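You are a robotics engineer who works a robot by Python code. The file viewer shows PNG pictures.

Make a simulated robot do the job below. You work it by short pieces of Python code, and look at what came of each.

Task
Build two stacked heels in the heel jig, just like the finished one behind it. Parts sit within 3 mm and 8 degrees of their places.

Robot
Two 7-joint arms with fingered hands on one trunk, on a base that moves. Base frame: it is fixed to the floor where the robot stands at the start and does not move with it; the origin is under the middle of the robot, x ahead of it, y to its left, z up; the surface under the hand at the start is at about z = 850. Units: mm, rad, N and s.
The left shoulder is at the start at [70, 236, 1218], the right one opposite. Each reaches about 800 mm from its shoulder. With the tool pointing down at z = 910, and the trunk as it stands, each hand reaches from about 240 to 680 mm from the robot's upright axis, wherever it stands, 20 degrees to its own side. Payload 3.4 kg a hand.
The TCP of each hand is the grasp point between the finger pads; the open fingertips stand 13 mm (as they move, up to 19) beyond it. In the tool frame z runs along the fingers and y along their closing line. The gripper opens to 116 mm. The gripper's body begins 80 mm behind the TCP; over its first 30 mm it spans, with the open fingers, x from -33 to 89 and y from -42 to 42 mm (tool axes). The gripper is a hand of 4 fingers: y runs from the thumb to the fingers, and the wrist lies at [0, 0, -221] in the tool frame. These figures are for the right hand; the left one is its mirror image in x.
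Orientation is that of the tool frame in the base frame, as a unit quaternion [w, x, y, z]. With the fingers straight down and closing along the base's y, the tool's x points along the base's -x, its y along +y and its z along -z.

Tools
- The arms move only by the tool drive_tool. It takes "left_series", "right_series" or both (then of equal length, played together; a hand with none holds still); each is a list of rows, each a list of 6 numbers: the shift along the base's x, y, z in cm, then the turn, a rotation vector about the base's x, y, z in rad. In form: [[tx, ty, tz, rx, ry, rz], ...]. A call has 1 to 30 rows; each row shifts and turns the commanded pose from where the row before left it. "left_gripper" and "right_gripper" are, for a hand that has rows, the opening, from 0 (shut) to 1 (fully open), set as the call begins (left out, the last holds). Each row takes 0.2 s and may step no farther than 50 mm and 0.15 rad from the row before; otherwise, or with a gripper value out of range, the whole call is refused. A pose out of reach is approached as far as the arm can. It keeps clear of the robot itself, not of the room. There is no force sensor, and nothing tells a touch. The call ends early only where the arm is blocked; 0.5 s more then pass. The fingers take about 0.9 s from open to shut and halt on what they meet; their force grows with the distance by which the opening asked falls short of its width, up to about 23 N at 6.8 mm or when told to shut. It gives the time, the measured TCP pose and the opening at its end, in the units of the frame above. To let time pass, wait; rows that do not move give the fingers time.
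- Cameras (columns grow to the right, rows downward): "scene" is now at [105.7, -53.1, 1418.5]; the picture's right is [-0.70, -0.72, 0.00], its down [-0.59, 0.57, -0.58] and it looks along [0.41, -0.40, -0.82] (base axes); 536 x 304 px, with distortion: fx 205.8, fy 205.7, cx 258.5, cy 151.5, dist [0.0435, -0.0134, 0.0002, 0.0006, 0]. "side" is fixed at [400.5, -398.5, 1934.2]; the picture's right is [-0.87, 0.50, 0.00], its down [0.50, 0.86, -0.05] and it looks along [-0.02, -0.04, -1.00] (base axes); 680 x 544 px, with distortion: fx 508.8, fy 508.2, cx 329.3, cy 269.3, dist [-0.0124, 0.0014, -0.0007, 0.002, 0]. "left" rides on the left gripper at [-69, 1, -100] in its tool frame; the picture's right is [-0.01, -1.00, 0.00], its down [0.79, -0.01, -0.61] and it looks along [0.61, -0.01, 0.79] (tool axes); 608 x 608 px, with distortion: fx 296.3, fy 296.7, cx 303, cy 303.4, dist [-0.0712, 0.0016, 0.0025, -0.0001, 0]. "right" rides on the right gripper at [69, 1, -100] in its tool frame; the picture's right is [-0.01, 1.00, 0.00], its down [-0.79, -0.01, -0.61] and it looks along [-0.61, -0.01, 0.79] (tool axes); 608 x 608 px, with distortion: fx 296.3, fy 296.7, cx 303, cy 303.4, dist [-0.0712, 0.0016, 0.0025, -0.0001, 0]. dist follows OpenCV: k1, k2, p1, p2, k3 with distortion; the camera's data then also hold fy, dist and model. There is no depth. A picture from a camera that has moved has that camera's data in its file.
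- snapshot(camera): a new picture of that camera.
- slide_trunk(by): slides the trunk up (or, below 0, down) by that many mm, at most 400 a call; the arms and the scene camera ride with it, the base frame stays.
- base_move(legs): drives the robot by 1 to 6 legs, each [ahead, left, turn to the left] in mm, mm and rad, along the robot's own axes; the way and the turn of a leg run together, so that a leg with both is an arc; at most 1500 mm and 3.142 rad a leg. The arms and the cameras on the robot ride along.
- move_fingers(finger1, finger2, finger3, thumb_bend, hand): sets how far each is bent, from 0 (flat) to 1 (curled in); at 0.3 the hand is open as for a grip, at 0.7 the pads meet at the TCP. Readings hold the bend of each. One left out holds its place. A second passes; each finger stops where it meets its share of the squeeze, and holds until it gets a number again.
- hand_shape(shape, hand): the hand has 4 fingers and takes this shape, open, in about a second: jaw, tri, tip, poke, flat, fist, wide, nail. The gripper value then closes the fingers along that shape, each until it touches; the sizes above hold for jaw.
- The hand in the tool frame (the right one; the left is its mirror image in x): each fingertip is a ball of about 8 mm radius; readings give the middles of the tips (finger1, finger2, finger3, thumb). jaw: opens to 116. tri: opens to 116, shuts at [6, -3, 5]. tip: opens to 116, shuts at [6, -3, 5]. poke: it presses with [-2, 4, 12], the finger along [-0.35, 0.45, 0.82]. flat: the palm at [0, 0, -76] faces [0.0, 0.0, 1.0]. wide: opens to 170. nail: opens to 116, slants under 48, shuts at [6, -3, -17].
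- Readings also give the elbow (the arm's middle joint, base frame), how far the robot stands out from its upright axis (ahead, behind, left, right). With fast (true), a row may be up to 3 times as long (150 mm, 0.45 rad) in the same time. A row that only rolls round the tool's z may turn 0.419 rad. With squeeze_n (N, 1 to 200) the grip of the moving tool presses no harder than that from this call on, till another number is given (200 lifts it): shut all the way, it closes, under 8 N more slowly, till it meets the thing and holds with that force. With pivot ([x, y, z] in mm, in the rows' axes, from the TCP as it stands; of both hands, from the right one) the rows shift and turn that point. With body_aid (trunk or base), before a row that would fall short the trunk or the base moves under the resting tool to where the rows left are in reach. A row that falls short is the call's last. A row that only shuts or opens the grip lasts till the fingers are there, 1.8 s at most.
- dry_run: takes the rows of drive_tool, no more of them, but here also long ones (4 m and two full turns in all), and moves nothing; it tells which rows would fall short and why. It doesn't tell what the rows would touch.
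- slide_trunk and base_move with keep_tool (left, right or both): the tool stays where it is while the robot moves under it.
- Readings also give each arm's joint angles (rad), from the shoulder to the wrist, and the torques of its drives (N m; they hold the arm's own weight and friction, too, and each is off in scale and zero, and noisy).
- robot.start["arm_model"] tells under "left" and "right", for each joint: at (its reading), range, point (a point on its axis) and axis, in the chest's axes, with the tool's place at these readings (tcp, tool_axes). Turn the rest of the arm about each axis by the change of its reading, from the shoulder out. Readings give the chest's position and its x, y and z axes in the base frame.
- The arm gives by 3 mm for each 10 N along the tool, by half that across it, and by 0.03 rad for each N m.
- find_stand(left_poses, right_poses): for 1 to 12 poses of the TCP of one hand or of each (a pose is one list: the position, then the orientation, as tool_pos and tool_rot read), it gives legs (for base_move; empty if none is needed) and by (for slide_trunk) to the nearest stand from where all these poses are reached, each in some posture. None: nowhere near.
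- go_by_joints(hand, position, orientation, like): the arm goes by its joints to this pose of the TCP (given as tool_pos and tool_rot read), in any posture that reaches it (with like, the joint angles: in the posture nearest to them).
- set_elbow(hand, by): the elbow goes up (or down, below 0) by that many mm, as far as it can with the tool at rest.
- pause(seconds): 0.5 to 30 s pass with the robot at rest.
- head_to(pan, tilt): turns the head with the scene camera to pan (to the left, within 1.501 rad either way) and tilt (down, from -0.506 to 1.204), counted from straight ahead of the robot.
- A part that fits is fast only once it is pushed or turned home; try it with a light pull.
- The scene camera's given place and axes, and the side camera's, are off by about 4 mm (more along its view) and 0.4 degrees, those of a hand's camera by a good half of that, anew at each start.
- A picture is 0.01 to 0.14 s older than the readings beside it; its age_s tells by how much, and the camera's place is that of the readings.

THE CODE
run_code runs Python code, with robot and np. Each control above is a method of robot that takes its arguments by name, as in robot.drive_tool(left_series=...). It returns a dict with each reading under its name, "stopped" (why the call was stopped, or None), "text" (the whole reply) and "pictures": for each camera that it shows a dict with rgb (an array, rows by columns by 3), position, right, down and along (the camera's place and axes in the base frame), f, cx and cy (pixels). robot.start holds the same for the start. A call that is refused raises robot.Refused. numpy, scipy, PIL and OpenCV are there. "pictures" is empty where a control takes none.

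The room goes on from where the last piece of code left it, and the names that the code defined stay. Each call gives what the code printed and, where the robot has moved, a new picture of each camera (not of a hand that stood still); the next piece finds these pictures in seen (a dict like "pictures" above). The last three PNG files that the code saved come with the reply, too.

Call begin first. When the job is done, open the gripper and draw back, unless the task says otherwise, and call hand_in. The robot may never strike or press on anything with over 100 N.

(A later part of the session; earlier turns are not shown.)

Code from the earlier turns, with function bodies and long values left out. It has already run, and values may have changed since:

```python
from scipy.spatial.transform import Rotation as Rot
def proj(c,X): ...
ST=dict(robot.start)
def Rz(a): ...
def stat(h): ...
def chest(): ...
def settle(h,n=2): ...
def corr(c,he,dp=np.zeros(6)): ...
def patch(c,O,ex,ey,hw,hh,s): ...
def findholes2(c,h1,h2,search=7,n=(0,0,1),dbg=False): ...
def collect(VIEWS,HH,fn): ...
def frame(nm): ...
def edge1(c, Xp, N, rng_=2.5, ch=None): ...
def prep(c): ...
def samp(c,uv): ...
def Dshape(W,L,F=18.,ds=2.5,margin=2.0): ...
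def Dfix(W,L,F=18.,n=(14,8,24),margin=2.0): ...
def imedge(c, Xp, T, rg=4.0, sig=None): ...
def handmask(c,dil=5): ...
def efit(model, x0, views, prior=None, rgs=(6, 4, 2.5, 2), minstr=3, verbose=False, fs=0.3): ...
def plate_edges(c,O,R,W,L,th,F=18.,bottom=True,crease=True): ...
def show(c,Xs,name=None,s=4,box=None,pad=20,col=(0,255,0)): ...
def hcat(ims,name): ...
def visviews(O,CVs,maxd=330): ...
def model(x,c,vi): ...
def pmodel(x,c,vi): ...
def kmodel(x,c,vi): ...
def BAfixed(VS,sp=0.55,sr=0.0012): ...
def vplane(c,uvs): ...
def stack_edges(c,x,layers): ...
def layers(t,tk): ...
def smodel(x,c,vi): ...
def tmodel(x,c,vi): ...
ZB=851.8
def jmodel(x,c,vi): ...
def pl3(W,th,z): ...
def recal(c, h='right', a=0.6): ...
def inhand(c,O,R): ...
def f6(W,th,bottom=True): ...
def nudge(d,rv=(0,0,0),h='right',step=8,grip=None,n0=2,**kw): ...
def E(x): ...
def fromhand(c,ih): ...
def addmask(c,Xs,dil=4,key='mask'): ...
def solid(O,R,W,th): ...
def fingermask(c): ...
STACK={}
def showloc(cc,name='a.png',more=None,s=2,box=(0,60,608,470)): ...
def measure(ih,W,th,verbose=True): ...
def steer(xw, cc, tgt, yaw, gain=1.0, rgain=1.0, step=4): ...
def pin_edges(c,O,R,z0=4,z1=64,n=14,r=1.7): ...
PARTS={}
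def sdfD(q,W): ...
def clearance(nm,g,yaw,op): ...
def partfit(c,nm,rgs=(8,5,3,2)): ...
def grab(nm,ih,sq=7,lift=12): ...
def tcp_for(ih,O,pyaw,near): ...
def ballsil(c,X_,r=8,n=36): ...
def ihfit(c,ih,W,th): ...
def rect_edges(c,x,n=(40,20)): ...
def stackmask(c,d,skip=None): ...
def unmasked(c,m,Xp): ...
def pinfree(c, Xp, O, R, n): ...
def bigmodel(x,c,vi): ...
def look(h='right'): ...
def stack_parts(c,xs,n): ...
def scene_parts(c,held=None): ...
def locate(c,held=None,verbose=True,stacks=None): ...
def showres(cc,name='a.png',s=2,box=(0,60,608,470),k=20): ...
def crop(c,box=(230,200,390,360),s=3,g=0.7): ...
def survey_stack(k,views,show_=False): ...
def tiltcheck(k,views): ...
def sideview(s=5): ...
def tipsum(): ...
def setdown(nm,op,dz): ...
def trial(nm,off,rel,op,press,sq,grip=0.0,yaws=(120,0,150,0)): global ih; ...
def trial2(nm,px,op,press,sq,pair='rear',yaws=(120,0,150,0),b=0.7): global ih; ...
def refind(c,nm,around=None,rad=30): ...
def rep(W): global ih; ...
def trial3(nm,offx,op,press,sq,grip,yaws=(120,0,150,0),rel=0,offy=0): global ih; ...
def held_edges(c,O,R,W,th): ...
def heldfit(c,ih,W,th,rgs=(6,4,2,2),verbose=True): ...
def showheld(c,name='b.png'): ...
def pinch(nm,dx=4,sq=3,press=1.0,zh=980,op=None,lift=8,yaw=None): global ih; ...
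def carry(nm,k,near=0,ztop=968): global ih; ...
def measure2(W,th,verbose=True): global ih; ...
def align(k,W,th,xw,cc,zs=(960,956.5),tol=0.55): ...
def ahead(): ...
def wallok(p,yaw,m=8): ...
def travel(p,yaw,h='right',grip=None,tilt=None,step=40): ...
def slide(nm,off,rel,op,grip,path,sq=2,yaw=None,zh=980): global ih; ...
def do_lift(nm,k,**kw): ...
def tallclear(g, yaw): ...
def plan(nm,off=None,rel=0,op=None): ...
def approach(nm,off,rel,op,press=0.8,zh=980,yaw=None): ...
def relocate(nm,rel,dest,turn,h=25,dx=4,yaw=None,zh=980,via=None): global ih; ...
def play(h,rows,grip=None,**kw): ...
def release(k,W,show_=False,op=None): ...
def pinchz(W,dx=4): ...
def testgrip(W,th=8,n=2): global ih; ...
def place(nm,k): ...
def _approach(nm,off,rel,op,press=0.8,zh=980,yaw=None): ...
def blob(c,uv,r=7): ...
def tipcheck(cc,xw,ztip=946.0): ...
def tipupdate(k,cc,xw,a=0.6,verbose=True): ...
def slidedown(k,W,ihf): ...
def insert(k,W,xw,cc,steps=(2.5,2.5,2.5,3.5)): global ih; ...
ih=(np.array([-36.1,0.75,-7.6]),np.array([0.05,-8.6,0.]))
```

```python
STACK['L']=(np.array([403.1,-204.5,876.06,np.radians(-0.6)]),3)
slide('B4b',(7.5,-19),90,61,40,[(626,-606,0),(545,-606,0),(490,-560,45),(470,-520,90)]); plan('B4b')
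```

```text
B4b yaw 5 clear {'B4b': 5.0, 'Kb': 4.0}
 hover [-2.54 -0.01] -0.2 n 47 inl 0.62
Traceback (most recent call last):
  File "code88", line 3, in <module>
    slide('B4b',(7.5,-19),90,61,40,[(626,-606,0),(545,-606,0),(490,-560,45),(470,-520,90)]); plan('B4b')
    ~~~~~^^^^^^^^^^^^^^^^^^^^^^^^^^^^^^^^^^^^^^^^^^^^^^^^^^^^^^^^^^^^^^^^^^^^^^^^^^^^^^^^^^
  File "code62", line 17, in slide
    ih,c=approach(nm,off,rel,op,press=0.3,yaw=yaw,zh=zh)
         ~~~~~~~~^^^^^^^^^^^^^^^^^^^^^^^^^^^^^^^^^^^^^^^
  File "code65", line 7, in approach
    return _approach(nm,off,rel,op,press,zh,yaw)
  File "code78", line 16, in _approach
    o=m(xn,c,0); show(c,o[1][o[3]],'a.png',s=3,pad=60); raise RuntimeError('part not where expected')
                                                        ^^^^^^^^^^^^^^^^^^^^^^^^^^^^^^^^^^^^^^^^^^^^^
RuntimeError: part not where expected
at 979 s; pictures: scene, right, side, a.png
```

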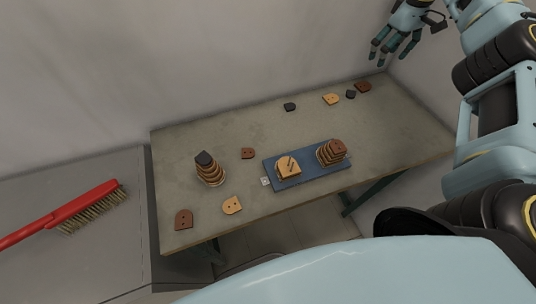

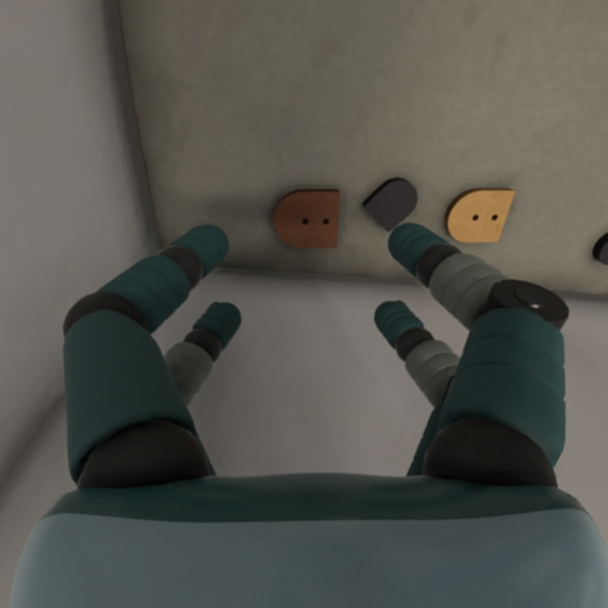

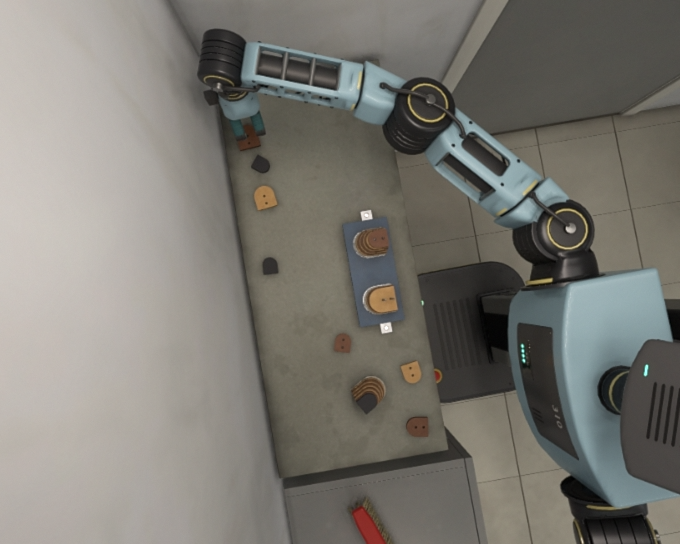

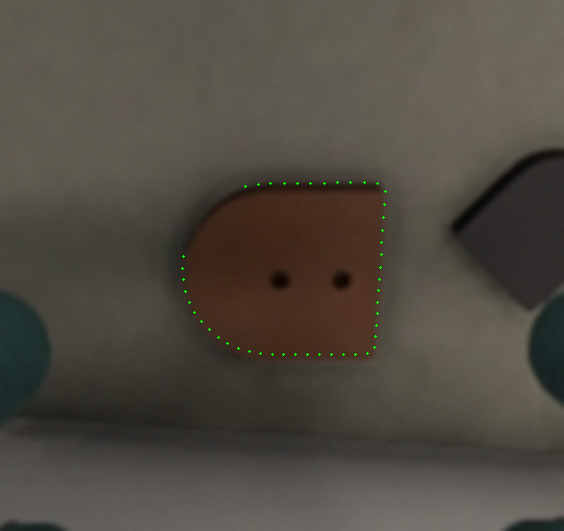

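```python
_partfit=partfit
def partfit(c,nm,rgs=(8,5,3,2)):
    pp=PARTS[nm]; x=pp['x']; zt=ZB+pp['th']; m=pl3(pp['W'],pp['th'],zt)
    if pp['W']!=31:
        O=np.r_[x[:2],zt]; ex=Rz(x[2])[:,0]; o=findholes2(c,O-8*ex,O+8*ex,search=6)
        if o is not None and abs(np.linalg.norm(o[1][0]-o[0][0])-16)<0.6:
            d=o[1][0]-o[0][0]; a=x[2]+(np.arctan2(d[1],d[0])-x[2]+np.pi)%(2*np.pi)-np.pi; xh=np.r_[(o[0][0]+o[1][0])[:2]/2,a]
            xn,info=efit(m,xh,[c],rgs=(1.5,1.5),prior=lambda y:(y[:2]-xh[:2])*5); return xn,info,m
    return _partfit(c,nm,rgs)
slide('B4b',(7.5,-19),90,61,40,[(626,-606,0),(545,-606,0),(490,-560,45),(470,-520,90)]); plan('B4b')
```

```text
B4b yaw 5 clear {'B4b': 5.0, 'Kb': 4.0}
 hover [-0.71  0.88] -0.3 n 47 inl 0.96
 ih [20.24  7.58 -4.12] [-89.79   0.04   1.45] tcp z 863.7 n 65 inl 0.98
w 43.7 front 41.3 rear 48.1 z [4.  5.2 4.1 5.9]
in hand [19.78  7.19 -4.22] [-89.66  -0.43   1.26] world [ 632.05 -589.58  859.3 ] [-85.49  -0.38  -0.17] n 82 med 0.12 inl 1.00
in hand [19.83  7.34 -4.28] [-89.73  -0.43  -0.16] world [ 625.84 -605.4   859.37] [-85.24  -0.32  -0.13] n 83 med 0.10 inl 1.00
w 43.5 front 40.1 rear 48.1 z [4.  5.2 4.1 5.1]
in hand [19.83  7.35 -4.51] [-89.71  -0.75   0.32] world [ 545.47 -605.6   859.67] [-85.07  -0.64   0.27] n 83 med 0.10 inl 1.00
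w 43.5 front 40.1 rear 48.1 z [4.  5.2 4.1 5.1]
in hand [20.05  7.34 -4.87] [-89.69  -0.71   0.17] world [ 489.75 -561.04  859.15] [-40.07  -0.4    0.4 ] n 83 med 0.09 inl 0.99
w 43.7 front 41.7 rear 48.1 z [4.  5.2 4.1 5.2]
in hand [19.91  7.33 -4.67] [-89.62  -0.36  -0.52] world [ 469.92 -519.48  859.46] [ 4.79 -0.05 -0.18] n 83 med 0.11 inl 0.99
w 43.6 front 41.7 rear 48.1 z [4.  5.2 4.1 5.2]
refind B4b [ 469.32 -520.63] 4.9 n 63 inl 1.00
B4b [ 469. -521.] yaw 5 tcp [ 502. -518.] {'B4b': 4.2} wall (np.float64(131.3), np.float64(140.9)) {}
at 1000 s; pictures: scene, right, side
```

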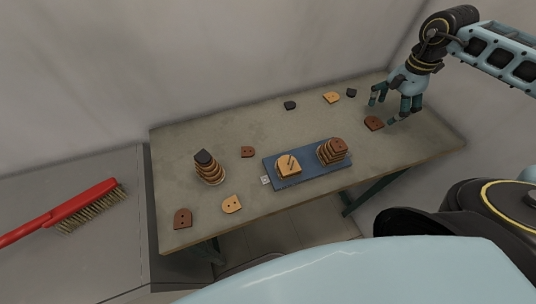

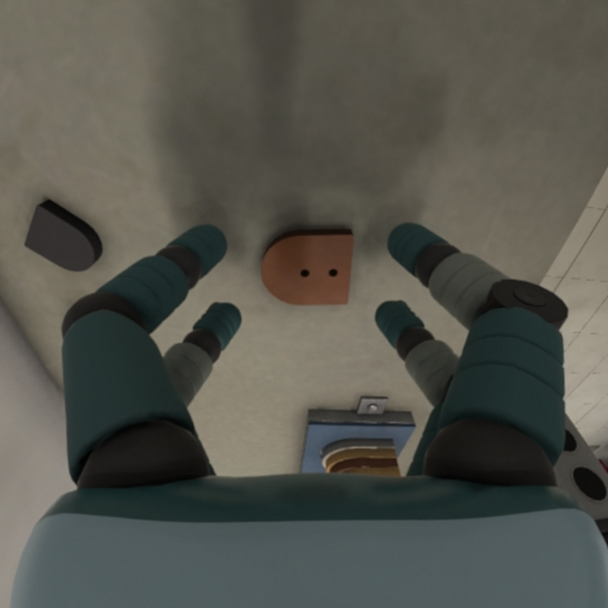

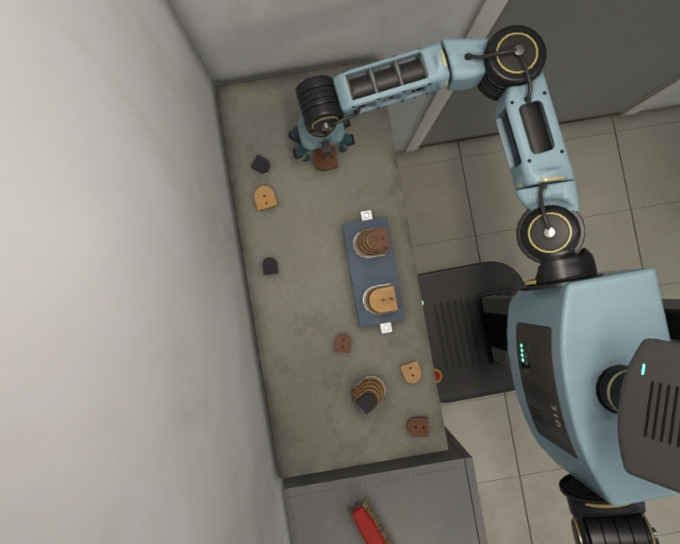

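```python
def stiff(r,n=36): return np.tile(r/np.sqrt(n),n)
def locate(c,held=None,verbose=True,stacks=None):
    d,pt=scene_parts(c,held); parts=[pt]
    for k in (STACK if stacks is None else stacks):
        Xp,T,ok=stack_parts(c,*STACK[k])
        if STACK[k][1]>=6: ok[-40:]=False
        parts.append((Xp,T,ok))
    for O,a,W in EXTRA.values(): parts.append(plate_edges(c,np.array(O),Rz(a),W,W+5,8,bottom=False,crease=W!=31))
    Xp,T,ok=(np.concatenate([p_[i] for p_ in parts]) for i in range(3))
    keep=ok&(proj(c,Xp).min(1)>0)&(proj(c,Xp).max(1)<608); Xp,T,ok=Xp[keep],T[keep],ok[keep]
    def model(x,c_,vi): return corr(d,np.zeros(6),x),Xp,T,ok
    x,info=efit(model,np.zeros(6),[d],prior=lambda x:stiff(np.r_[x[:3]/0.7,x[3:]/0.001]*0.35),rgs=(4,2.5,2),minstr=2)
    cc=corr(c,np.zeros(6),x); p,R=c['tool']; dR=Rot.from_rotvec(x[3:]).as_matrix()
    cc['tool']=(cc['position']+dR@(p-c['position']),dR@R); cc['dbg']=(d,model(x,None,0),info)
    if verbose: print('loc',x[:3],np.degrees(x[3:]),'n',info['n'],'med %.2f inl %.2f'%(info['med'],info['inl']))
    return cc
EXTRA={'S':([478.25,-14.52,937.3],-2.63,31)}
c,x6=pinch('B4b',press=1.5,sq=2.5,lift=6,zh=900); testgrip(46,n=1)
assert pinchz(46)>-4.9
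x=place('B4b','L')
```

```text
B4b yaw 5 clear {'B4b': 4.2}
 hover [1.68 0.1 ] -0.2 n 40 inl 1.00
 ih [-33.71   0.42  -3.32] [0.19 1.75 0.1 ] tcp z 864.0 n 40 inl 1.00
in hand [-33.5    1.33  -3.17] [ 0.62  2.23 -0.44] world [ 470.4  -519.68  859.85] [ 5.15  0.59 -0.47] n 69 med 0.11 inl 1.00
w 39.2 front 42.8 rear 28.3 z [3.9 4.  4.1 4.4]
in hand [-33.5    1.17  -3.85] [ 0.55 -0.03 -0.25] world [ 470.45 -518.92  865.28] [ 5.17 -1.96 -0.36] n 70 med 0.11 inl 1.00
w 38.9 front 42.8 rear 28.3 z [3.9 4.  4.1 4.4]
pinch level -3.84
in hand [-33.5    1.15  -3.92] [ 0.55 -0.25 -0.24] world [ 470.7  -520.93  865.89] [ 5.28 -1.7  -0.22] n 69 med 0.09 inl 1.00
pinch level -3.86
t 1017.9 ih [-33.5   1.2  -5.5] [ 0.9 -4.5 -0.7] 0.86 | world [ 403.88 -203.64  965.98] [-0.2 -4.3 -0.4] | loc 69 0.96 [-0.2  0.   0.4]
t 1019.0 ih [-33.4   1.1  -5.7] [ 0.9 -4.9 -0.1] 0.97 | world [ 403.5  -205.32  960.96] [-0.6 -0.8  0.3] | loc 113 0.91 [-0.5 -0.5  0. ]
t 1019.9 ih [-33.4   1.1  -5.8] [ 0.9 -4.9 -0.1] 0.96 | world [ 403.12 -205.39  956.13] [-0.6 -0.3  0.5] | loc 112 0.92 [ 0.  -0.2 -0. ]
t 1020.7 ih [-33.4   1.1  -5.8] [ 0.9 -5.   0. ] 0.94 | world [ 403.5  -205.27  955.54] [-0.6 -0.1  0.1] | loc 111 0.88 [-0.6 -0.7  0.7]
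t 1021.3 ih [-33.4   1.1  -5.8] [ 0.8 -5.  -0.3] 0.97 | world [ 402.85 -204.17  956.06] [-0.6 -0.1 -0.3] | loc 112 0.90 [-0.2 -0.1  0.2]
target [ 403.1 -204.5] err [-0.25  0.33]
   tips 1 off the stored place by [0.33 0.14]
t 1022.2 ih [-33.4   1.1  -5.8] [ 0.8 -5.  -0.4] 0.96 | world [ 403.23 -204.39  953.63] [-0.6 -0.1 -0.3] | loc 112 0.90 [-0.4 -0.3  0. ]
   tips 1 off the stored place by [0.1  0.11]
t 1023.1 ih [-33.3   1.1  -5.8] [ 0.9 -5.2 -0.3] 0.97 | world [ 402.94 -204.52  950.8 ] [-0.6 -0.3 -0.2] | loc 112 0.89 [-0.3  0.2  0.2]
   tips 2 off the stored place by [0.04 0.  ]
t 1024.0 ih [-33.3   1.1  -5.8] [ 0.8 -5.1 -0.6] 1.00 | world [ 403.46 -203.81  948.26] [-0.6 -0.2 -0.6] | loc 112 0.93 [-0.   0.  -0.1]
   tips 1 off the stored place by [0.01 0.06]
t 1024.9 ih [-33.4   1.1  -5.8] [ 0.9 -5.3 -0.4] 0.93 | world [ 402.9  -204.04  945.46] [-0.6 -0.5 -0.3] | loc 111 0.93 [ 0.1 -0.7  0.1]
  slide [ 402.97 -204.05  945.47] [-0.6 -0.1 -0.2] outline off by 0.1 px w 38.7
  slide [ 403.66 -204.76  928.89] [-0.6 -0.1 -0.3] outline off by 0.1 px w 38.7
  slide [ 402.79 -202.89  908.92] [-0.7 -0.1 -0.3] outline off by 0.2 px w 38.7
  slide [ 402.33 -205.09  909.68] [-0.7 -0.1 -0.3] outline off by 0.3 px w 38.7
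stack L 4 base [ 403.48 -204.18] -0.51 moved [0.1  0.14] | top layer [-0.68 -0.55] dz -0.24 yaw -1.86 inl 0.81
stack now [ 403.43 -204.25] -0.59
at 1037 s; pictures: scene, right, side, a.png
```

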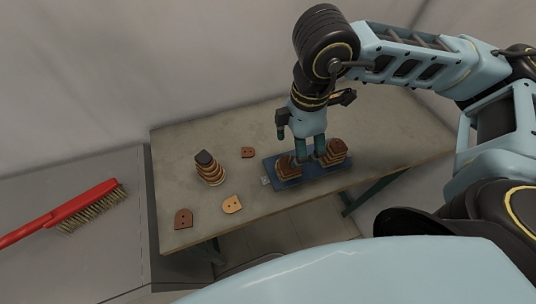

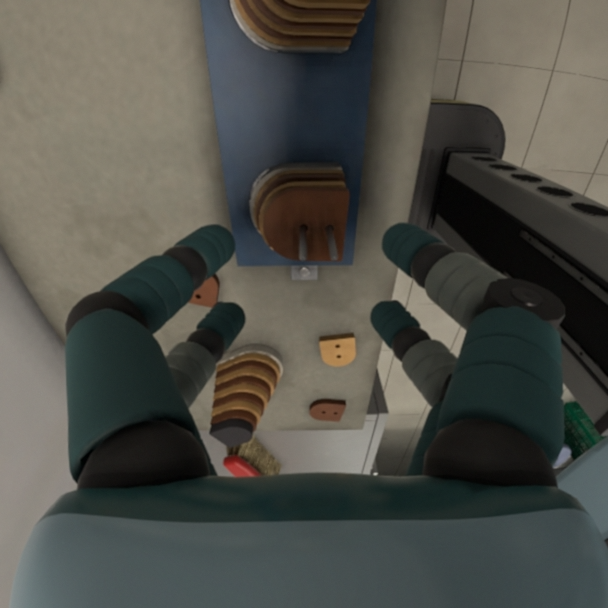

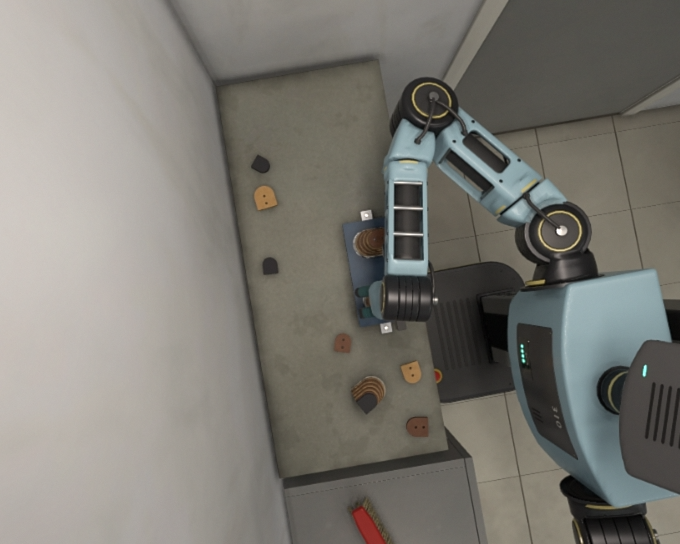

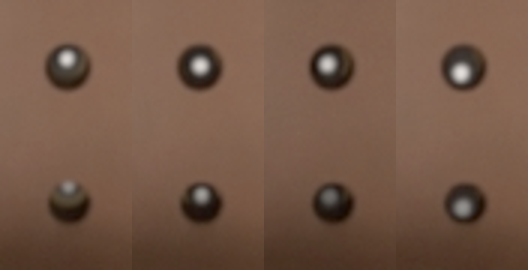

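```python
slide('T5b',(3.5,0),90,50,28,[(545,-455,0),(500,-460,90)]); plan('T5b')
c,x6=pinch('T5b',press=1.5,sq=2.5,lift=6,zh=900); testgrip(43,n=1)
assert pinchz(43)>-4.9
x=place('T5b','L')
```

```text
T5b yaw 8 clear {'T5b': 3.5}
 hover [1.75 0.42] -1.8 n 37 inl 1.00
 ih [ 0.37  3.86 -3.82] [-89.84   0.02   0.15] tcp z 863.6 n 64 inl 0.98
w 39.4 front 40.1 rear 38.3 z [4.4 4.4 3.4 3.9]
in hand [ 0.35  2.37 -3.79] [-91.19   0.29  -0.18] world [ 617.57 -457.6   860.38] [-84.75   0.24  -0.41] n 79 med 0.06 inl 1.00
in hand [ 0.34  2.34 -3.9 ] [-91.23   0.42  -0.18] world [ 543.81 -455.18  859.98] [-84.85   0.42  -0.38] n 78 med 0.07 inl 1.00
w 39.0 front 40.1 rear 38.3 z [4.4 4.4 4.1 3.9]
in hand [ 0.42  2.28 -3.94] [-91.37   0.08  -0.39] world [ 499.82 -458.93  859.71] [ 5.06  0.3  -0.34] n 78 med 0.11 inl 1.00
w 39.2 front 37.9 rear 37.1 z [4.2 4.9 4.1 3.9]
refind T5b [ 499.63 -458.76] 4.8 n 59 inl 1.00
T5b [ 500. -459.] yaw 5 tcp [ 531. -456.] {'T5b': 4.2} wall (np.float64(102.5), np.float64(202.6)) {}
T5b yaw 5 clear {'T5b': 4.2}
 hover [-0.15 -0.26] -0.2 n 40 inl 1.00
 ih [-31.85   0.49  -3.19] [ 0.39  1.4  -0.01] tcp z 863.2 n 40 inl 1.00
in hand [-31.77   0.62  -3.33] [ 0.2   1.86 -0.01] world [ 499.67 -459.12  859.39] [ 4.94  0.23 -0.09] n 86 med 0.06 inl 1.00
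w 36.6 front 37.7 rear 27.0 z [3.7 3.6 4.  3.7]
in hand [-31.76   0.51  -3.93] [0.22 0.01 0.01] world [ 499.09 -458.8   864.79] [ 5.06 -1.69 -0.04] n 69 med 0.07 inl 1.00
w 36.3 front 37.7 rear 27.0 z [3.7 3.6 4.  3.7]
pinch level -3.93
in hand [-31.77   0.51  -3.99] [ 0.18 -0.16 -0.07] world [ 498.29 -460.15  865.02] [ 4.76 -1.75 -0.17] n 69 med 0.08 inl 1.00
pinch level -3.95
t 1075.1 ih [-31.7   0.6  -4.9] [ 0.3 -2.6  0.2] 1.00 | world [ 403.21 -203.78  966.82] [-0.7 -2.5  0.2] | loc 73 0.96 [ 0.7  0.4 -0.2]
t 1076.2 ih [-31.7   0.6  -4.9] [ 0.3 -2.7  0. ] 1.00 | world [ 403.25 -203.43  959.89] [-0.6 -0.4 -0.2] | loc 70 0.96 [ 0.3 -0.1  0.2]
t 1077.0 ih [-31.7   0.6  -4.9] [ 0.2 -2.8  0. ] 0.99 | world [ 403.68 -205.13  956.37] [-0.6  0.1 -0. ] | loc 67 0.93 [ 0.5 -0.1 -0.4]
t 1077.7 ih [-31.7   0.6  -4.9] [ 0.3 -2.9  0.1] 1.00 | world [ 402.36 -204.01  955.68] [-0.6 -0.1 -0. ] | loc 67 0.97 [ 0.6 -0.2 -0.1]
t 1078.4 ih [-31.7   0.6  -4.9] [ 0.2 -2.9  0. ] 0.99 | world [ 402.94 -204.56  956.17] [-0.7 -0.1 -0.1] | loc 66 0.95 [ 0.  -0.4  0.4]
t 1079.2 ih [-31.7   0.6  -4.9] [ 0.2 -2.8 -0.1] 0.96 | world [ 403.44 -204.95  956.27] [-0.3 -0.   0.1] | loc 68 0.94 [ 0.1  0.  -0.2]
t 1079.8 ih [-31.7   0.6  -4.9] [ 0.2 -2.9 -0.1] 0.99 | world [ 403.87 -204.57  955.85] [-0.3 -0.2  0.1] | loc 92 0.89 [-0.3  0.2  0.6]
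target [ 403.43 -204.25] err [ 0.44 -0.32]
t 1080.7 ih [-31.7   0.6  -5. ] [ 0.2 -3.   0.1] 1.00 | world [ 403.62 -204.57  953.16] [-0.3 -0.2  0.3] | loc 70 0.96 [ 0.   0.2 -0. ]
   tips 1 off the stored place by [ 0.02 -0.09]
t 1081.6 ih [-31.8   0.6  -4.6] [ 0.2 -1.4  0.1] 0.99 | world [ 404.11 -204.25  950.9 ] [-0.3  1.4  0.4] | loc 104 0.92 [-0.1  0.2  0.3]
t 1082.5 ih [-31.7   0.6  -5. ] [ 0.2 -3.  -0. ] 1.00 | world [ 404.03 -204.55  948.03] [-0.3 -0.2  0.2] | loc 68 0.99 [0.4 0.  0.1]
   tips 1 off the stored place by [ 0.02 -0.23]
t 1083.4 ih [-31.8   0.6  -5. ] [ 0.3 -3.1 -0.2] 1.00 | world [ 403.72 -204.54  945.39] [-0.3 -0.3  0. ] | loc 64 0.97 [ 0.5 -0.3 -0.2]
  slide [ 403.78 -204.53  945.35] [-0.3 -0.1  0.1] outline off by 0.1 px w 36.3
  slide [ 403.32 -203.71  932.77] [-0.3 -0.1  0.1] outline off by 0.1 px w 36.3
  slide [ 403.96 -204.79  918.33] [-0.3 -0.1  0.1] outline off by 0.1 px w 36.3
  slide [ 403.85 -203.94  915.89] [-0.3 -0.2  0.1] outline off by 0.2 px w 36.3
stack L 5 base [ 403.32 -204.21] -1.53 moved [-0.14  0.23] | top layer [-0.12 -0.19] dz 0.30 yaw 1.11 inl 0.87
stack now [ 403.39 -204.33] -0.73
at 1095 s; pictures: scene, right, side, a.png
```

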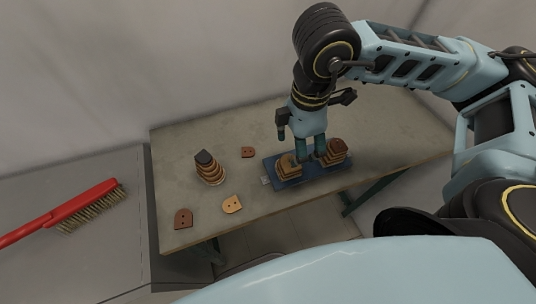

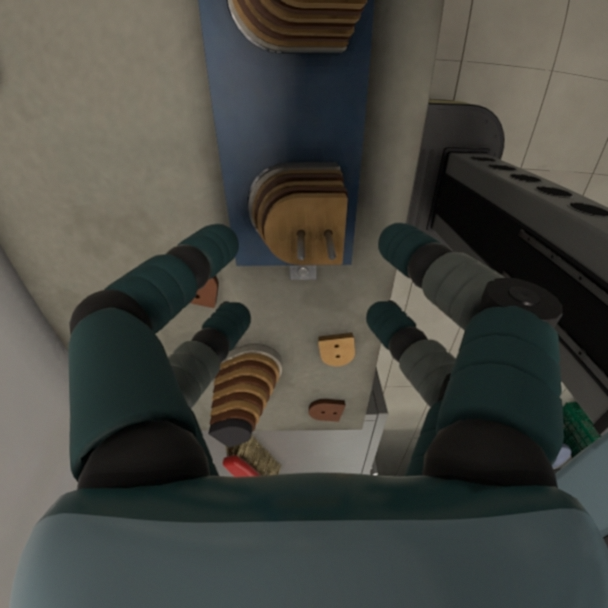

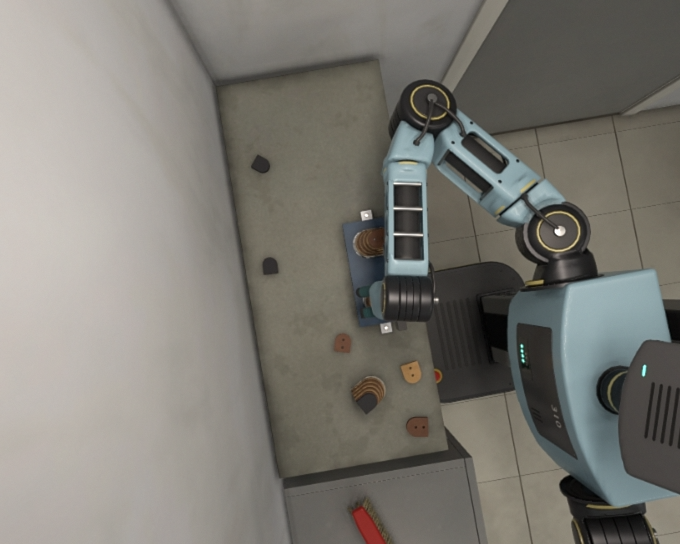

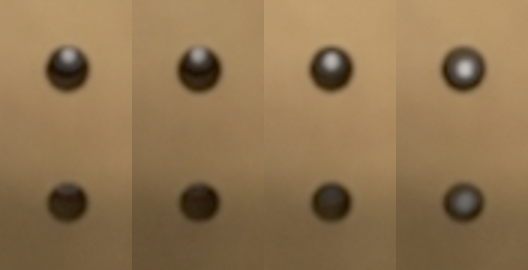

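```python
plan('B6b',rel=180)
slide('B6b',(30,0),180,48,29,[(375,62,65)]); plan('B6b')
c,x6=pinch('B6b',press=1.5,sq=2.5,lift=6); testgrip(40,n=1); stat('right')
```

```text
B6b [379.  71.] yaw 170 tcp [409.  66.] {'B6b': 4.2} wall (np.float64(181.8), np.float64(722.6)) {'S': (28, 15)}
B6b yaw 170 clear {'B6b': 4.2}
 hover [-1.08  0.52] 0.2 n 47 inl 0.98
 ih [30.03  0.33 -4.11] [179.72   1.19  -0.14] tcp z 864.0 n 61 inl 1.00
w 30.2 front 29.0 rear 35.6 z [4.6 6.4 6.4 3.8]
in hand [30.81 -0.13 -4.72] [179.8    1.02  -0.24] world [377.38  71.57 859.02] [-9.59 -0.28 -0.26] n 80 med 0.11 inl 1.00
in hand [31.85  0.04 -5.53] [179.56  -0.67   0.14] world [373.46  61.11 859.47] [54.95 -0.35  0.31] n 80 med 0.10 inl 0.94
w 30.7 front 29.0 rear 32.5 z [4.6 5.2 5.4 3.8]
refind B6b [373.27  60.76] 54.9 n 56 inl 1.00
B6b [373.  61.] yaw 55 tcp [391.  85.] {'B6b': 4.2} wall (np.float64(224.4), np.float64(727.9)) {}
B6b yaw 55 clear {'B6b': 4.2}
 hover [1.63 0.81] 0.4 n 40 inl 0.97
 ih [-30.49  -0.29  -3.35] [0.05 1.53 0.2 ] tcp z 863.3 n 40 inl 1.00
in hand [-31.27   2.68  -3.69] [ 2.31  1.7  -0.15] world [370.9   63.26 858.63] [57.06  0.22 -0.12] n 87 med 0.09 inl 1.00
w 31.8 front 35.7 rear 20.5 z [5.5 4.4 2.9 4.1]
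in hand [-31.54   2.05  -4.62] [ 1.86 -0.68  0.57] world [370.85  62.05 862.55] [56.57 -2.33  0.35] n 68 med 0.11 inl 1.00
w 31.6 front 34.7 rear 22.1 z [5.4 4.  2.9 4.1]
Traceback (most recent call last):
  File "code92", line 4, in <module>
    c,x6=pinch('B6b',press=1.5,sq=2.5,lift=6); testgrip(40,n=1); stat('right')
         ~~~~~^^^^^^^^^^^^^^^^^^^^^^^^^^^^^^^
  File "code58", line 31, in pinch
    if not(c['hf'][0]['inl']>0.65 and x6[2]>ZB+pp['th']+3 and abs(ih[1][2])<3): raise RuntimeError('grip failed')
                                                                                ^^^^^^^^^^^^^^^^^^^^^^^^^^^^^^^^^
RuntimeError: grip failed
at 1130 s; pictures: scene, right, side
```

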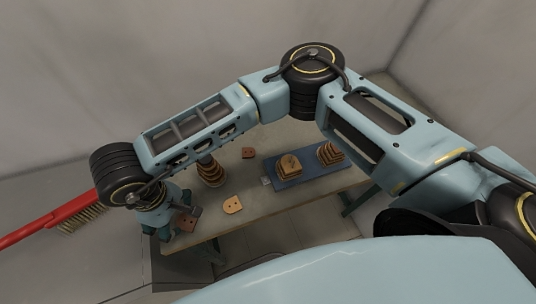

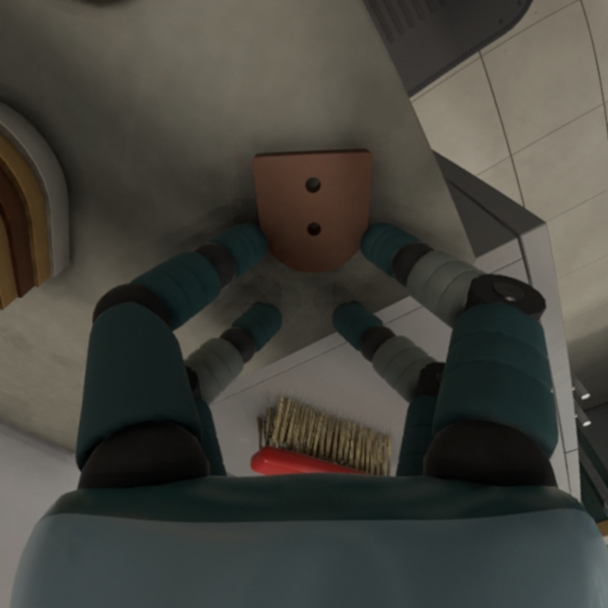

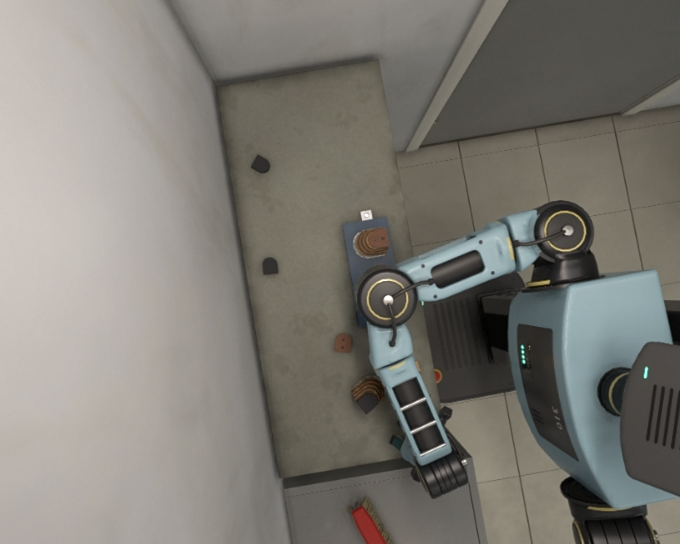

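```python
nudge([0,0,3]); testgrip(40,n=2)
assert pinchz(40)>-5.0
x=place('B6b','L')
plan('T7a'); plan('B8a'); plan('B8a',off=(0.5,0),rel=90,op=42); plan('B8a',off=(0.5,0),rel=-90,op=42)
```

```text
pinch level -4.49
in hand [-31.57   2.07  -4.73] [ 1.83 -0.83  0.63] world [371.53  61.97 866.89] [56.55 -2.4   0.57] n 68 med 0.12 inl 1.00
pinch level -4.57
in hand [-31.59   2.09  -4.84] [ 1.74 -1.25  0.33] world [370.69  61.14 866.79] [56.48 -2.98  0.25] n 68 med 0.14 inl 1.00
pinch level -4.60
t 1141.0 ih [-31.7   1.9  -5.6] [ 1.9 -3.4  0.4] 1.00 | world [ 401.51 -204.95  966.15] [-0.2 -2.   0.1] | loc 66 0.94 [-0.1  0.4  0.5]
t 1142.0 ih [-31.8   1.8  -5.6] [ 1.8 -3.5  0.6] 1.00 | world [ 403.69 -204.75  960.27] [-1.  -0.8  0. ] | loc 104 0.90 [-1.  -0.1  0.3]
t 1142.9 ih [-31.7   1.9  -5.6] [ 1.8 -3.6  0.6] 1.00 | world [ 403.88 -204.49  957.5 ] [-0.9  0.1  0.3] | loc 108 0.89 [-0.5 -0.4  0. ]
target [ 403.39 -204.33] err [ 0.49 -0.17]
t 1143.8 ih [-31.7   1.9  -5.6] [ 1.8 -3.7  0.5] 0.97 | world [ 403.64 -203.55  954.87] [-1.  -0.   0.2] | loc 104 0.91 [ 0.2 -0.   0.2]
t 1145.3 ih [-31.7   1.9  -5.7] [ 1.8 -3.7  0.5] 0.97 | world [ 403.65 -203.99  952.29] [-1.   0.   0.1] | loc 108 0.85 [0.1 0.2 1.2]
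   tips 1 off the stored place by [-0.07  0.07]
t 1146.1 ih [-31.7   1.9  -5.6] [ 1.8 -3.6  0.4] 1.00 | world [ 403.25 -204.15  949.65] [-0.9  0.2  0.1] | loc 110 0.92 [-0.6 -0.8 -0.3]
   tips 1 off the stored place by [-0.   -0.13]
t 1147.0 ih [-31.7   1.9  -5.6] [ 1.8 -3.7  0.5] 1.00 | world [ 403.59 -204.55  946.95] [-0.9  0.1  0.2] | loc 108 0.89 [-0.4 -0.   0.5]
  slide [ 403.61 -204.54  946.86] [-0.9  0.1  0.3] outline off by 0.1 px w 30.8
  slide [ 403.24 -204.67  936.64] [-0.9  0.2  0.2] outline off by 0.1 px w 30.8
  slide [ 403.26 -203.58  927.58] [-0.9  0.2  0.2] outline off by 0.6 px w 30.8
  slide [ 403.74 -204.1   925.16] [-0.9  0.1  0.3] outline off by 0.2 px w 30.8
stack L 6 base [ 403.37 -204.32] -2.67 moved [0.02 0.04] | top layer [-0.56  0.2 ] dz -0.65 yaw 1.20 inl 0.86
stack now [ 403.36 -204.34] -1.02
T7a [375. -45.] yaw 98 tcp [371. -17.] {'T7a': 4.3} wall (np.float64(245.3), np.float64(614.5)) {'S': (69, 5)}
B8a [ 506. -127.] yaw 253 tcp [ 498. -153.] {'B8a': 4.3, 'jig': -8.0} wall (np.float64(115.7), np.float64(519.3)) {'L': (101, 14)}
B8a [ 506. -127.] yaw -17 tcp [ 506. -128.] {'B8a': 2.7, 'jig': 7.0} wall (np.float64(125.3), np.float64(527.4)) {'S': (61, 8)}
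B8a [ 506. -127.] yaw 163 tcp [ 506. -128.] {'B8a': 2.7, 'jig': 7.0} wall (np.float64(85.5), np.float64(527.4)) {'S': (101, 8)}
at 1159 s; pictures: scene, right, side, a.png
```

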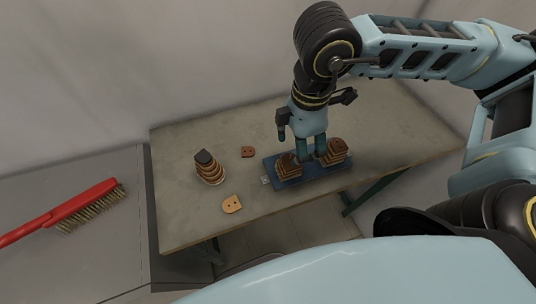

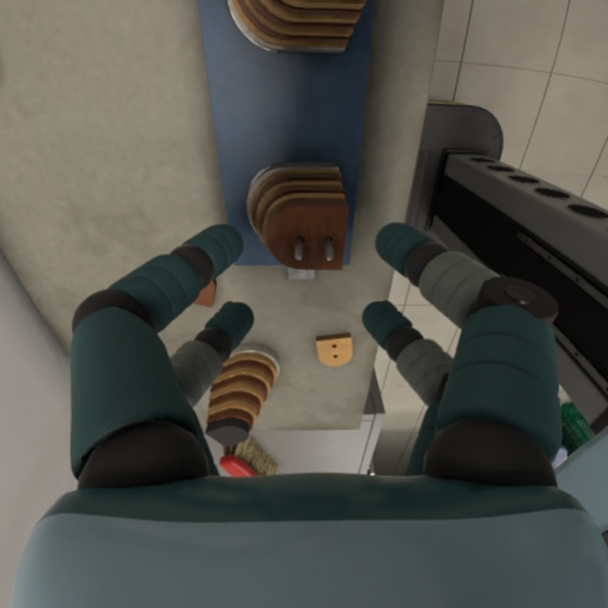

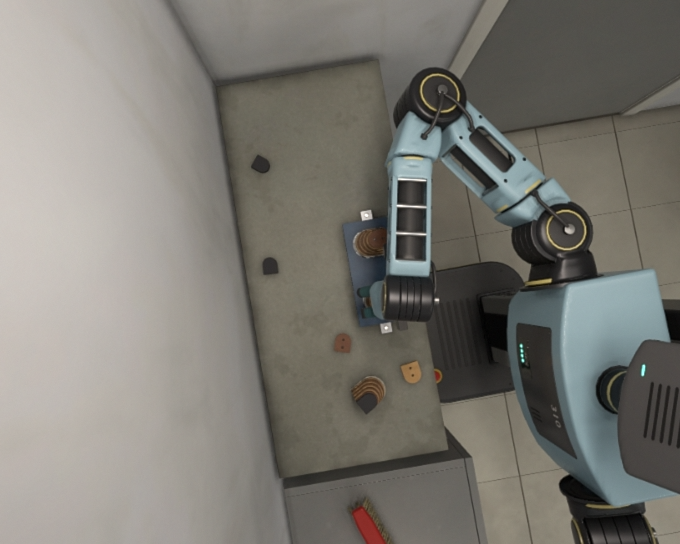

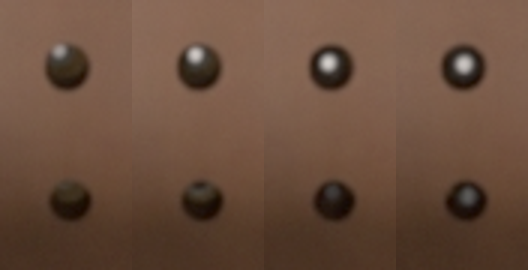

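```python
STACK['L']=(np.array([403.36,-204.34,876.06,np.radians(-0.7)]),6)
c,x6=pinch('T7a',press=1.5,sq=2.5,lift=8); stat('right')
print('pinch level %.2f'%pinchz(37))
play('right',[[0,0,0.5,0,0,0],[0,0,0.5,0,0,0],[0,0,-0.5,0,0,0],[0,0,-0.5,0,0,0]]*3+[[0]*6]*2); c=look(); ih,x6=heldfit(c,ih,37,8); print('pinch level %.2f'%pinchz(37))
assert pinchz(37)>-4.95 and abs(ih[1][2])<3
x=place('T7a','L')
```

```text
T7a yaw 98 clear {'T7a': 4.3}
 hover [0.37 0.45] -0.1 n 40 inl 1.00
 ih [-29.58   0.54  -3.43] [-0.03  1.14  0.1 ] tcp z 863.2 n 40 inl 1.00
in hand [-29.4    0.7   -3.44] [-0.19  1.45 -0.13] world [374.66 -44.5  859.28] [97.97  0.41 -0.16] n 86 med 0.07 inl 1.00
w 30.9 front 32.2 rear 18.5 z [3.4 3.9 3.4 4.1]
in hand [-29.45   0.82  -4.15] [-0.12 -2.09 -0.75] world [374.63 -44.66 866.49] [97.94 -3.29 -0.67] n 69 med 0.07 inl 1.00
w 30.6 front 32.2 rear 17.9 z [3.4 3.9 2.8 4.1]
right pos [372.1 -15.9 871.1] yaw 98.2 err [-0.   0.7  0.7] roterr [-0.28 -0.01  0.23] w 30.6 elbow [ 427. -320. 1113.] q [ 1.5   0.3  -1.67  2.14 -1.7   1.48  1.71]
pinch level -3.80
in hand [-29.46   0.83  -4.25] [-0.15 -2.53 -0.73] world [373.87 -44.05 864.68] [97.94 -3.78 -0.64] n 69 med 0.06 inl 1.00
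pinch level -3.84
t 1177.0 ih [-29.6   0.8  -5. ] [-0.3 -4.8 -0.1] 1.00 | world [ 402.13 -205.05  967.33] [-0.8 -2.5  0.5] | loc 51 0.98 [-0.1 -0.8  0.2]
t 1178.1 ih [-29.7   0.8  -5. ] [-0.3 -5.1  0.1] 1.00 | world [ 402.35 -203.28  960.7 ] [-0.8 -0.3  0.2] | loc 72 0.90 [ 0.1 -0.4  0.1]
t 1179.0 ih [-29.6   0.8  -5. ] [-0.3 -5.1  0. ] 1.00 | world [ 404.73 -204.45  956.91] [-0.8 -0.3  0.2] | loc 88 0.89 [ 0.2  0.  -0.1]
t 1179.7 ih [-29.6   0.8  -5. ] [-0.3 -5.1 -0.1] 0.97 | world [ 404.27 -204.84  956.58] [-0.3 -0.1 -0.4] | loc 89 0.93 [-0.6 -0.1 -0.1]
t 1180.4 ih [-29.7   0.8  -5. ] [-0.3 -5.4 -0.3] 0.98 | world [ 403.63 -204.67  955.99] [-0.7 -0.  -0.2] | loc 86 0.88 [ 0.  -0.2  0.9]
target [ 403.36 -204.34] err [ 0.27 -0.33]
t 1181.3 ih [-29.7   0.8  -5. ] [-0.3 -5.3 -0.2] 0.98 | world [ 402.84 -204.79  953.3 ] [-0.7 -0.   0. ] | loc 85 0.95 [-0.9 -0.1 -0.4]
   tips 1 off the stored place by [-0.15  0.01]
t 1182.2 ih [-29.7   0.8  -5. ] [-0.3 -5.2 -0.3] 0.97 | world [ 402.93 -203.84  950.75] [-0.6  0.1 -0. ] | loc 85 0.92 [-0.4  0.1 -0. ]
   tips 1 off the stored place by [-0.05 -0.1 ]
t 1183.1 ih [-29.7   0.8  -5. ] [-0.3 -5.3 -0.2] 1.00 | world [ 402.88 -203.76  948.03] [-0.7 -0.   0. ] | loc 87 0.93 [-0.2  0.3  0.2]
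   tips 1 off the stored place by [0.02 0.15]
t 1184.0 ih [-29.6   0.8  -5. ] [-0.3 -5.4  0.1] 1.00 | world [ 402.68 -204.06  945.57] [-0.7 -0.1  0.3] | loc 86 0.90 [ 0.1 -0.5  0.5]
  slide [ 402.6  -203.89  945.51] [-0.7 -0.1 -0.1] outline off by 0.1 px w 30.6
  slide [ 404.04 -204.01  934.81] [-0.7 -0.1 -0.1] outline off by 0.2 px w 30.6
  slide [ 403.17 -204.42  933.09] [-0.7 -0.1 -0. ] outline off by 0.2 px w 30.6
stack L 7 base [ 403.05 -204.26] -1.28 moved [-0.21  0.05] | top layer [-0.05 -0.62] dz -0.72 yaw 0.35 inl 0.85
stack now [ 403.15 -204.28] -0.79
at 1194 s; pictures: scene, side, a.png
```

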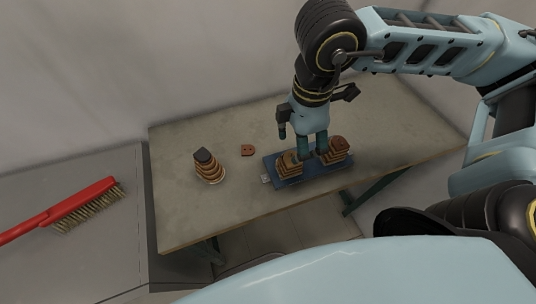

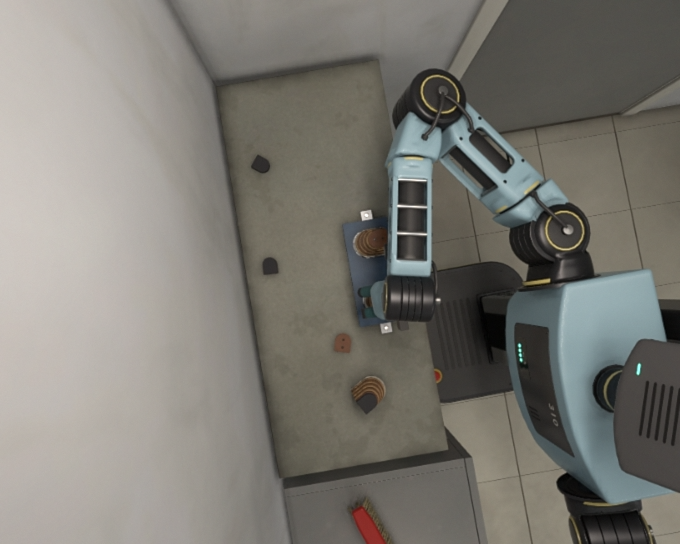

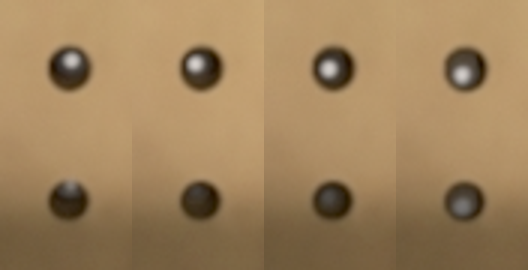

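```python
slide('B8a',(0.5,0),-90,42,16,[(550,-140,0),(558,-195,-75),(558,-200,-150)]); plan('B8a')
c,x6=pinch('B8a',press=1.5,sq=2.5,lift=8); testgrip(34,n=1)
assert pinchz(34)>-4.95
x=place('B8a','L')
```

```text
B8a yaw 163 clear {'B8a': 2.7, 'jig': 7.0}
 hover [-0.71  0.83] 0.1 n 37 inl 1.00
 ih [ 0.17  0.06 -4.14] [90.05 -0.02 -0.14] tcp z 862.9 n 63 inl 0.97
w 28.7 front 25.7 rear 28.6 z [4.3 3.4 3.4 3.9]
in hand [-0.03  2.85 -3.37] [86.72  0.35  0.98] world [ 504.43 -128.86  859.61] [-109.98    0.46    1.02] n 73 med 0.10 inl 1.00
in hand [ 0.01  2.88 -3.66] [86.71  0.52  0.87] world [ 550.49 -141.06  859.75] [-109.95    0.57    0.88] n 72 med 0.08 inl 1.00
w 28.7 front 25.7 rear 28.6 z [4.3 3.4 3.4 3.9]
in hand [ 0.03  2.74 -3.97] [86.35  0.36  0.58] world [ 559.08 -195.69  859.7 ] [174.51   0.31   0.4 ] n 72 med 0.14 inl 0.97
w 28.7 front 25.7 rear 28.2 z [4.3 4.5 3.4 3.9]
in hand [-0.21  2.95 -3.76] [86.11  0.77  0.26] world [ 558.18 -201.26  860.76] [99.34  0.84  0.4 ] n 73 med 0.12 inl 0.96
w 28.9 front 25.7 rear 26.4 z [4.3 3.6 3.8 3.9]
refind B8a [ 558.42 -201.07] 98.8 n 59 inl 0.98
B8a [ 558. -201.] yaw 99 tcp [ 554. -174.] {'B8a': 4.3} wall (np.float64(61.9), np.float64(456.9)) {}
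B8a yaw 99 clear {'B8a': 4.3}
 hover [ 1.13 -0.1 ] -0.5 n 40 inl 1.00
 ih [-26.23   0.41  -3.99] [0.05 1.33 0.09] tcp z 864.5 n 40 inl 1.00
in hand [-26.94   0.27  -3.81] [-0.4   2.24 -0.33] world [ 558.39 -201.63  860.09] [98.25  0.96 -0.26] n 85 med 0.12 inl 1.00
w 26.6 front 30.1 rear 16.2 z [5.8 4.  3.3 4.7]
in hand [-26.95   0.47  -4.8 ] [-0.31 -0.37 -0.92] world [ 557.44 -200.77  864.95] [98.29 -1.95 -0.84] n 84 med 0.12 inl 1.00
w 25.8 front 29.8 rear 16.2 z [5.8 4.  3.3 5. ]
pinch level -4.75
in hand [-26.99   0.51  -4.97] [-0.21 -0.61 -1.64] world [ 557.11 -200.06  865.25] [98.44 -2.05 -1.59] n 84 med 0.13 inl 0.99
pinch level -4.89
t 1236.4 ih [-27.3   0.5  -5.8] [-0.1 -2.1 -1.6] 0.94 | world [ 402.58 -205.59  967.69] [-0.7 -1.2 -0.2] | loc 45 1.00 [-0.   0.  -0.2]
t 1237.5 ih [-27.4   0.5  -5.7] [ 0.  -1.9 -2. ] 0.92 | world [ 403.84 -205.44  959.84] [-0.7 -0.  -0.4] | loc 43 1.00 [ 0.9  0.  -1.2]
t 1238.2 ih [-27.5   0.4  -5.4] [-0.2 -1.7 -1.6] 0.84 | world [ 403.11 -203.95  957.25] [-0.8  0.1  0.4] | loc 43 0.98 [0.2 0.2 0. ]
target [ 403.15 -204.28] err [-0.04  0.33]
t 1239.3 ih [-28.7  -0.5  -1.4] [1.2 4.  3.7] 0.68 | world [ 402.1  -205.45  958.75] [0.7 5.7 5.8] | loc 42 0.98 [ 0.3 -0.1 -0. ]
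Traceback (most recent call last):
  File "code95", line 5, in <module>
    x=place('B8a','L')
  File "code73", line 6, in place
    xw,cc=insert(k,W,xw,cc); return release(k,W)
          ~~~~~~^^^^^^^^^^^
  File "code85", line 25, in insert
    if ih[1][1]-ihf[1][1]>5: hcat(ims,'a.png'); raise RuntimeError('blocked at the pin tips?')
                                                ^^^^^^^^^^^^^^^^^^^^^^^^^^^^^^^^^^^^^^^^^^^^^^
RuntimeError: blocked at the pin tips?
at 1239 s; pictures: scene, right, side, a.png
```

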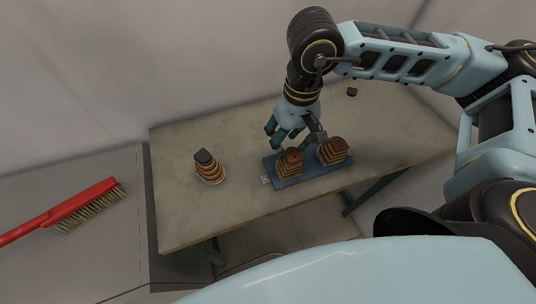

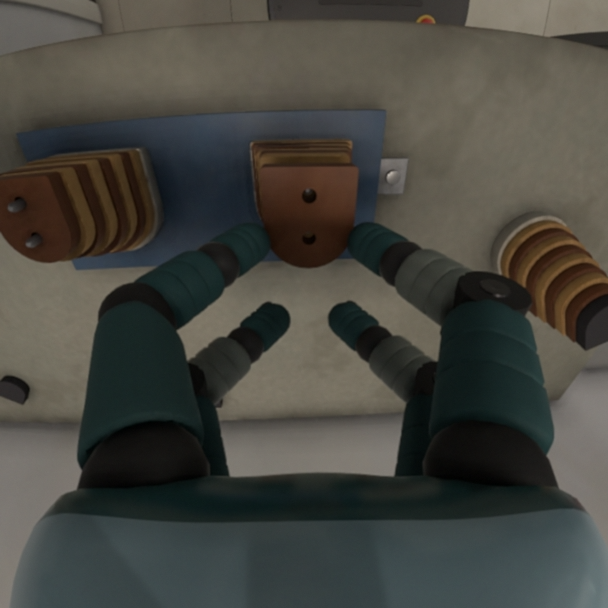

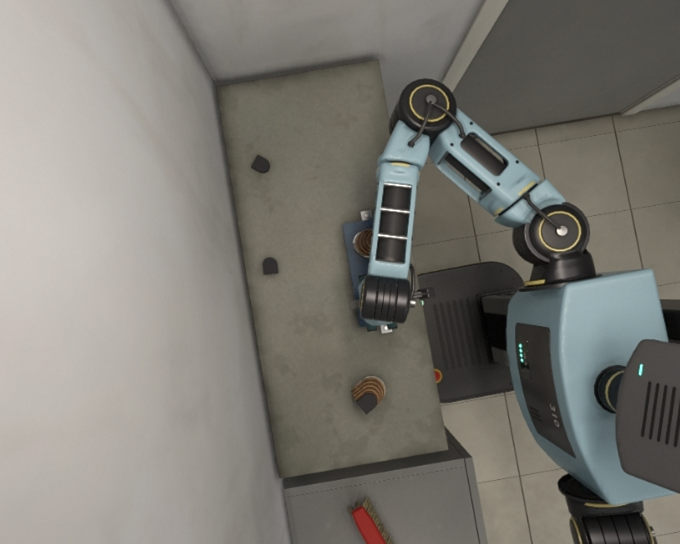

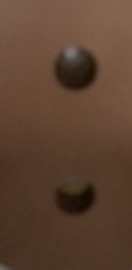

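```python
ihf=(np.array([-27.3,0.5,-5.8]),np.array([-0.1,-2.1,-1.6]))
def fixedmeas(ihf,W,th=8,tag=''):
    c=look(); x0=fromhand(c,ihf); cc=locate(c,(x0[:3],E(x0),W,th),verbose=False); xw=fromhand(cc,ihf)
    Xp,T,ok=held_edges(c,x0[:3],E(x0),W,th); pp_,nn,mm=imedge(c,Xp,T,2.5); r=abs(((pp_-proj(c,Xp))*nn).sum(1))[ok&(mm>2)]
    print(tag,xw[:3],np.degrees(xw[3:]).round(1),'outline off by %.2f px (75%%: %.2f)'%(np.median(r),np.percentile(r,75)),'w',ST['right_gripper_width'],'loc',cc['dbg'][2]['n'],(cc['position']-c['position']).round(1))
    cc['ov']=(c,Xp[ok]); return xw,cc
xw,cc=fixedmeas(ihf,34); show(*cc['ov'],'b.png',s=5,pad=25); tipcheck(cc,xw); print(STACK['L'])
```

```text
[ 403.43 -204.26  954.26] [-0.8 -0.4  0.4] outline off by 0.17 px (75%: 0.40) w 25.4 loc 43 [ 0.4 -0.1 -0.1]
  pin -8 tip [ 395.49 -204.31] tip minus hole axis [ 0.01 -0.21] bright 70
  pin 8 tip [ 412.42 -204.31] tip minus hole axis [0.94 0.01] bright 23
(array([ 403.15, -204.28,  876.06,   -0.01]), 7)
at 1239 s; pictures: b.png
```

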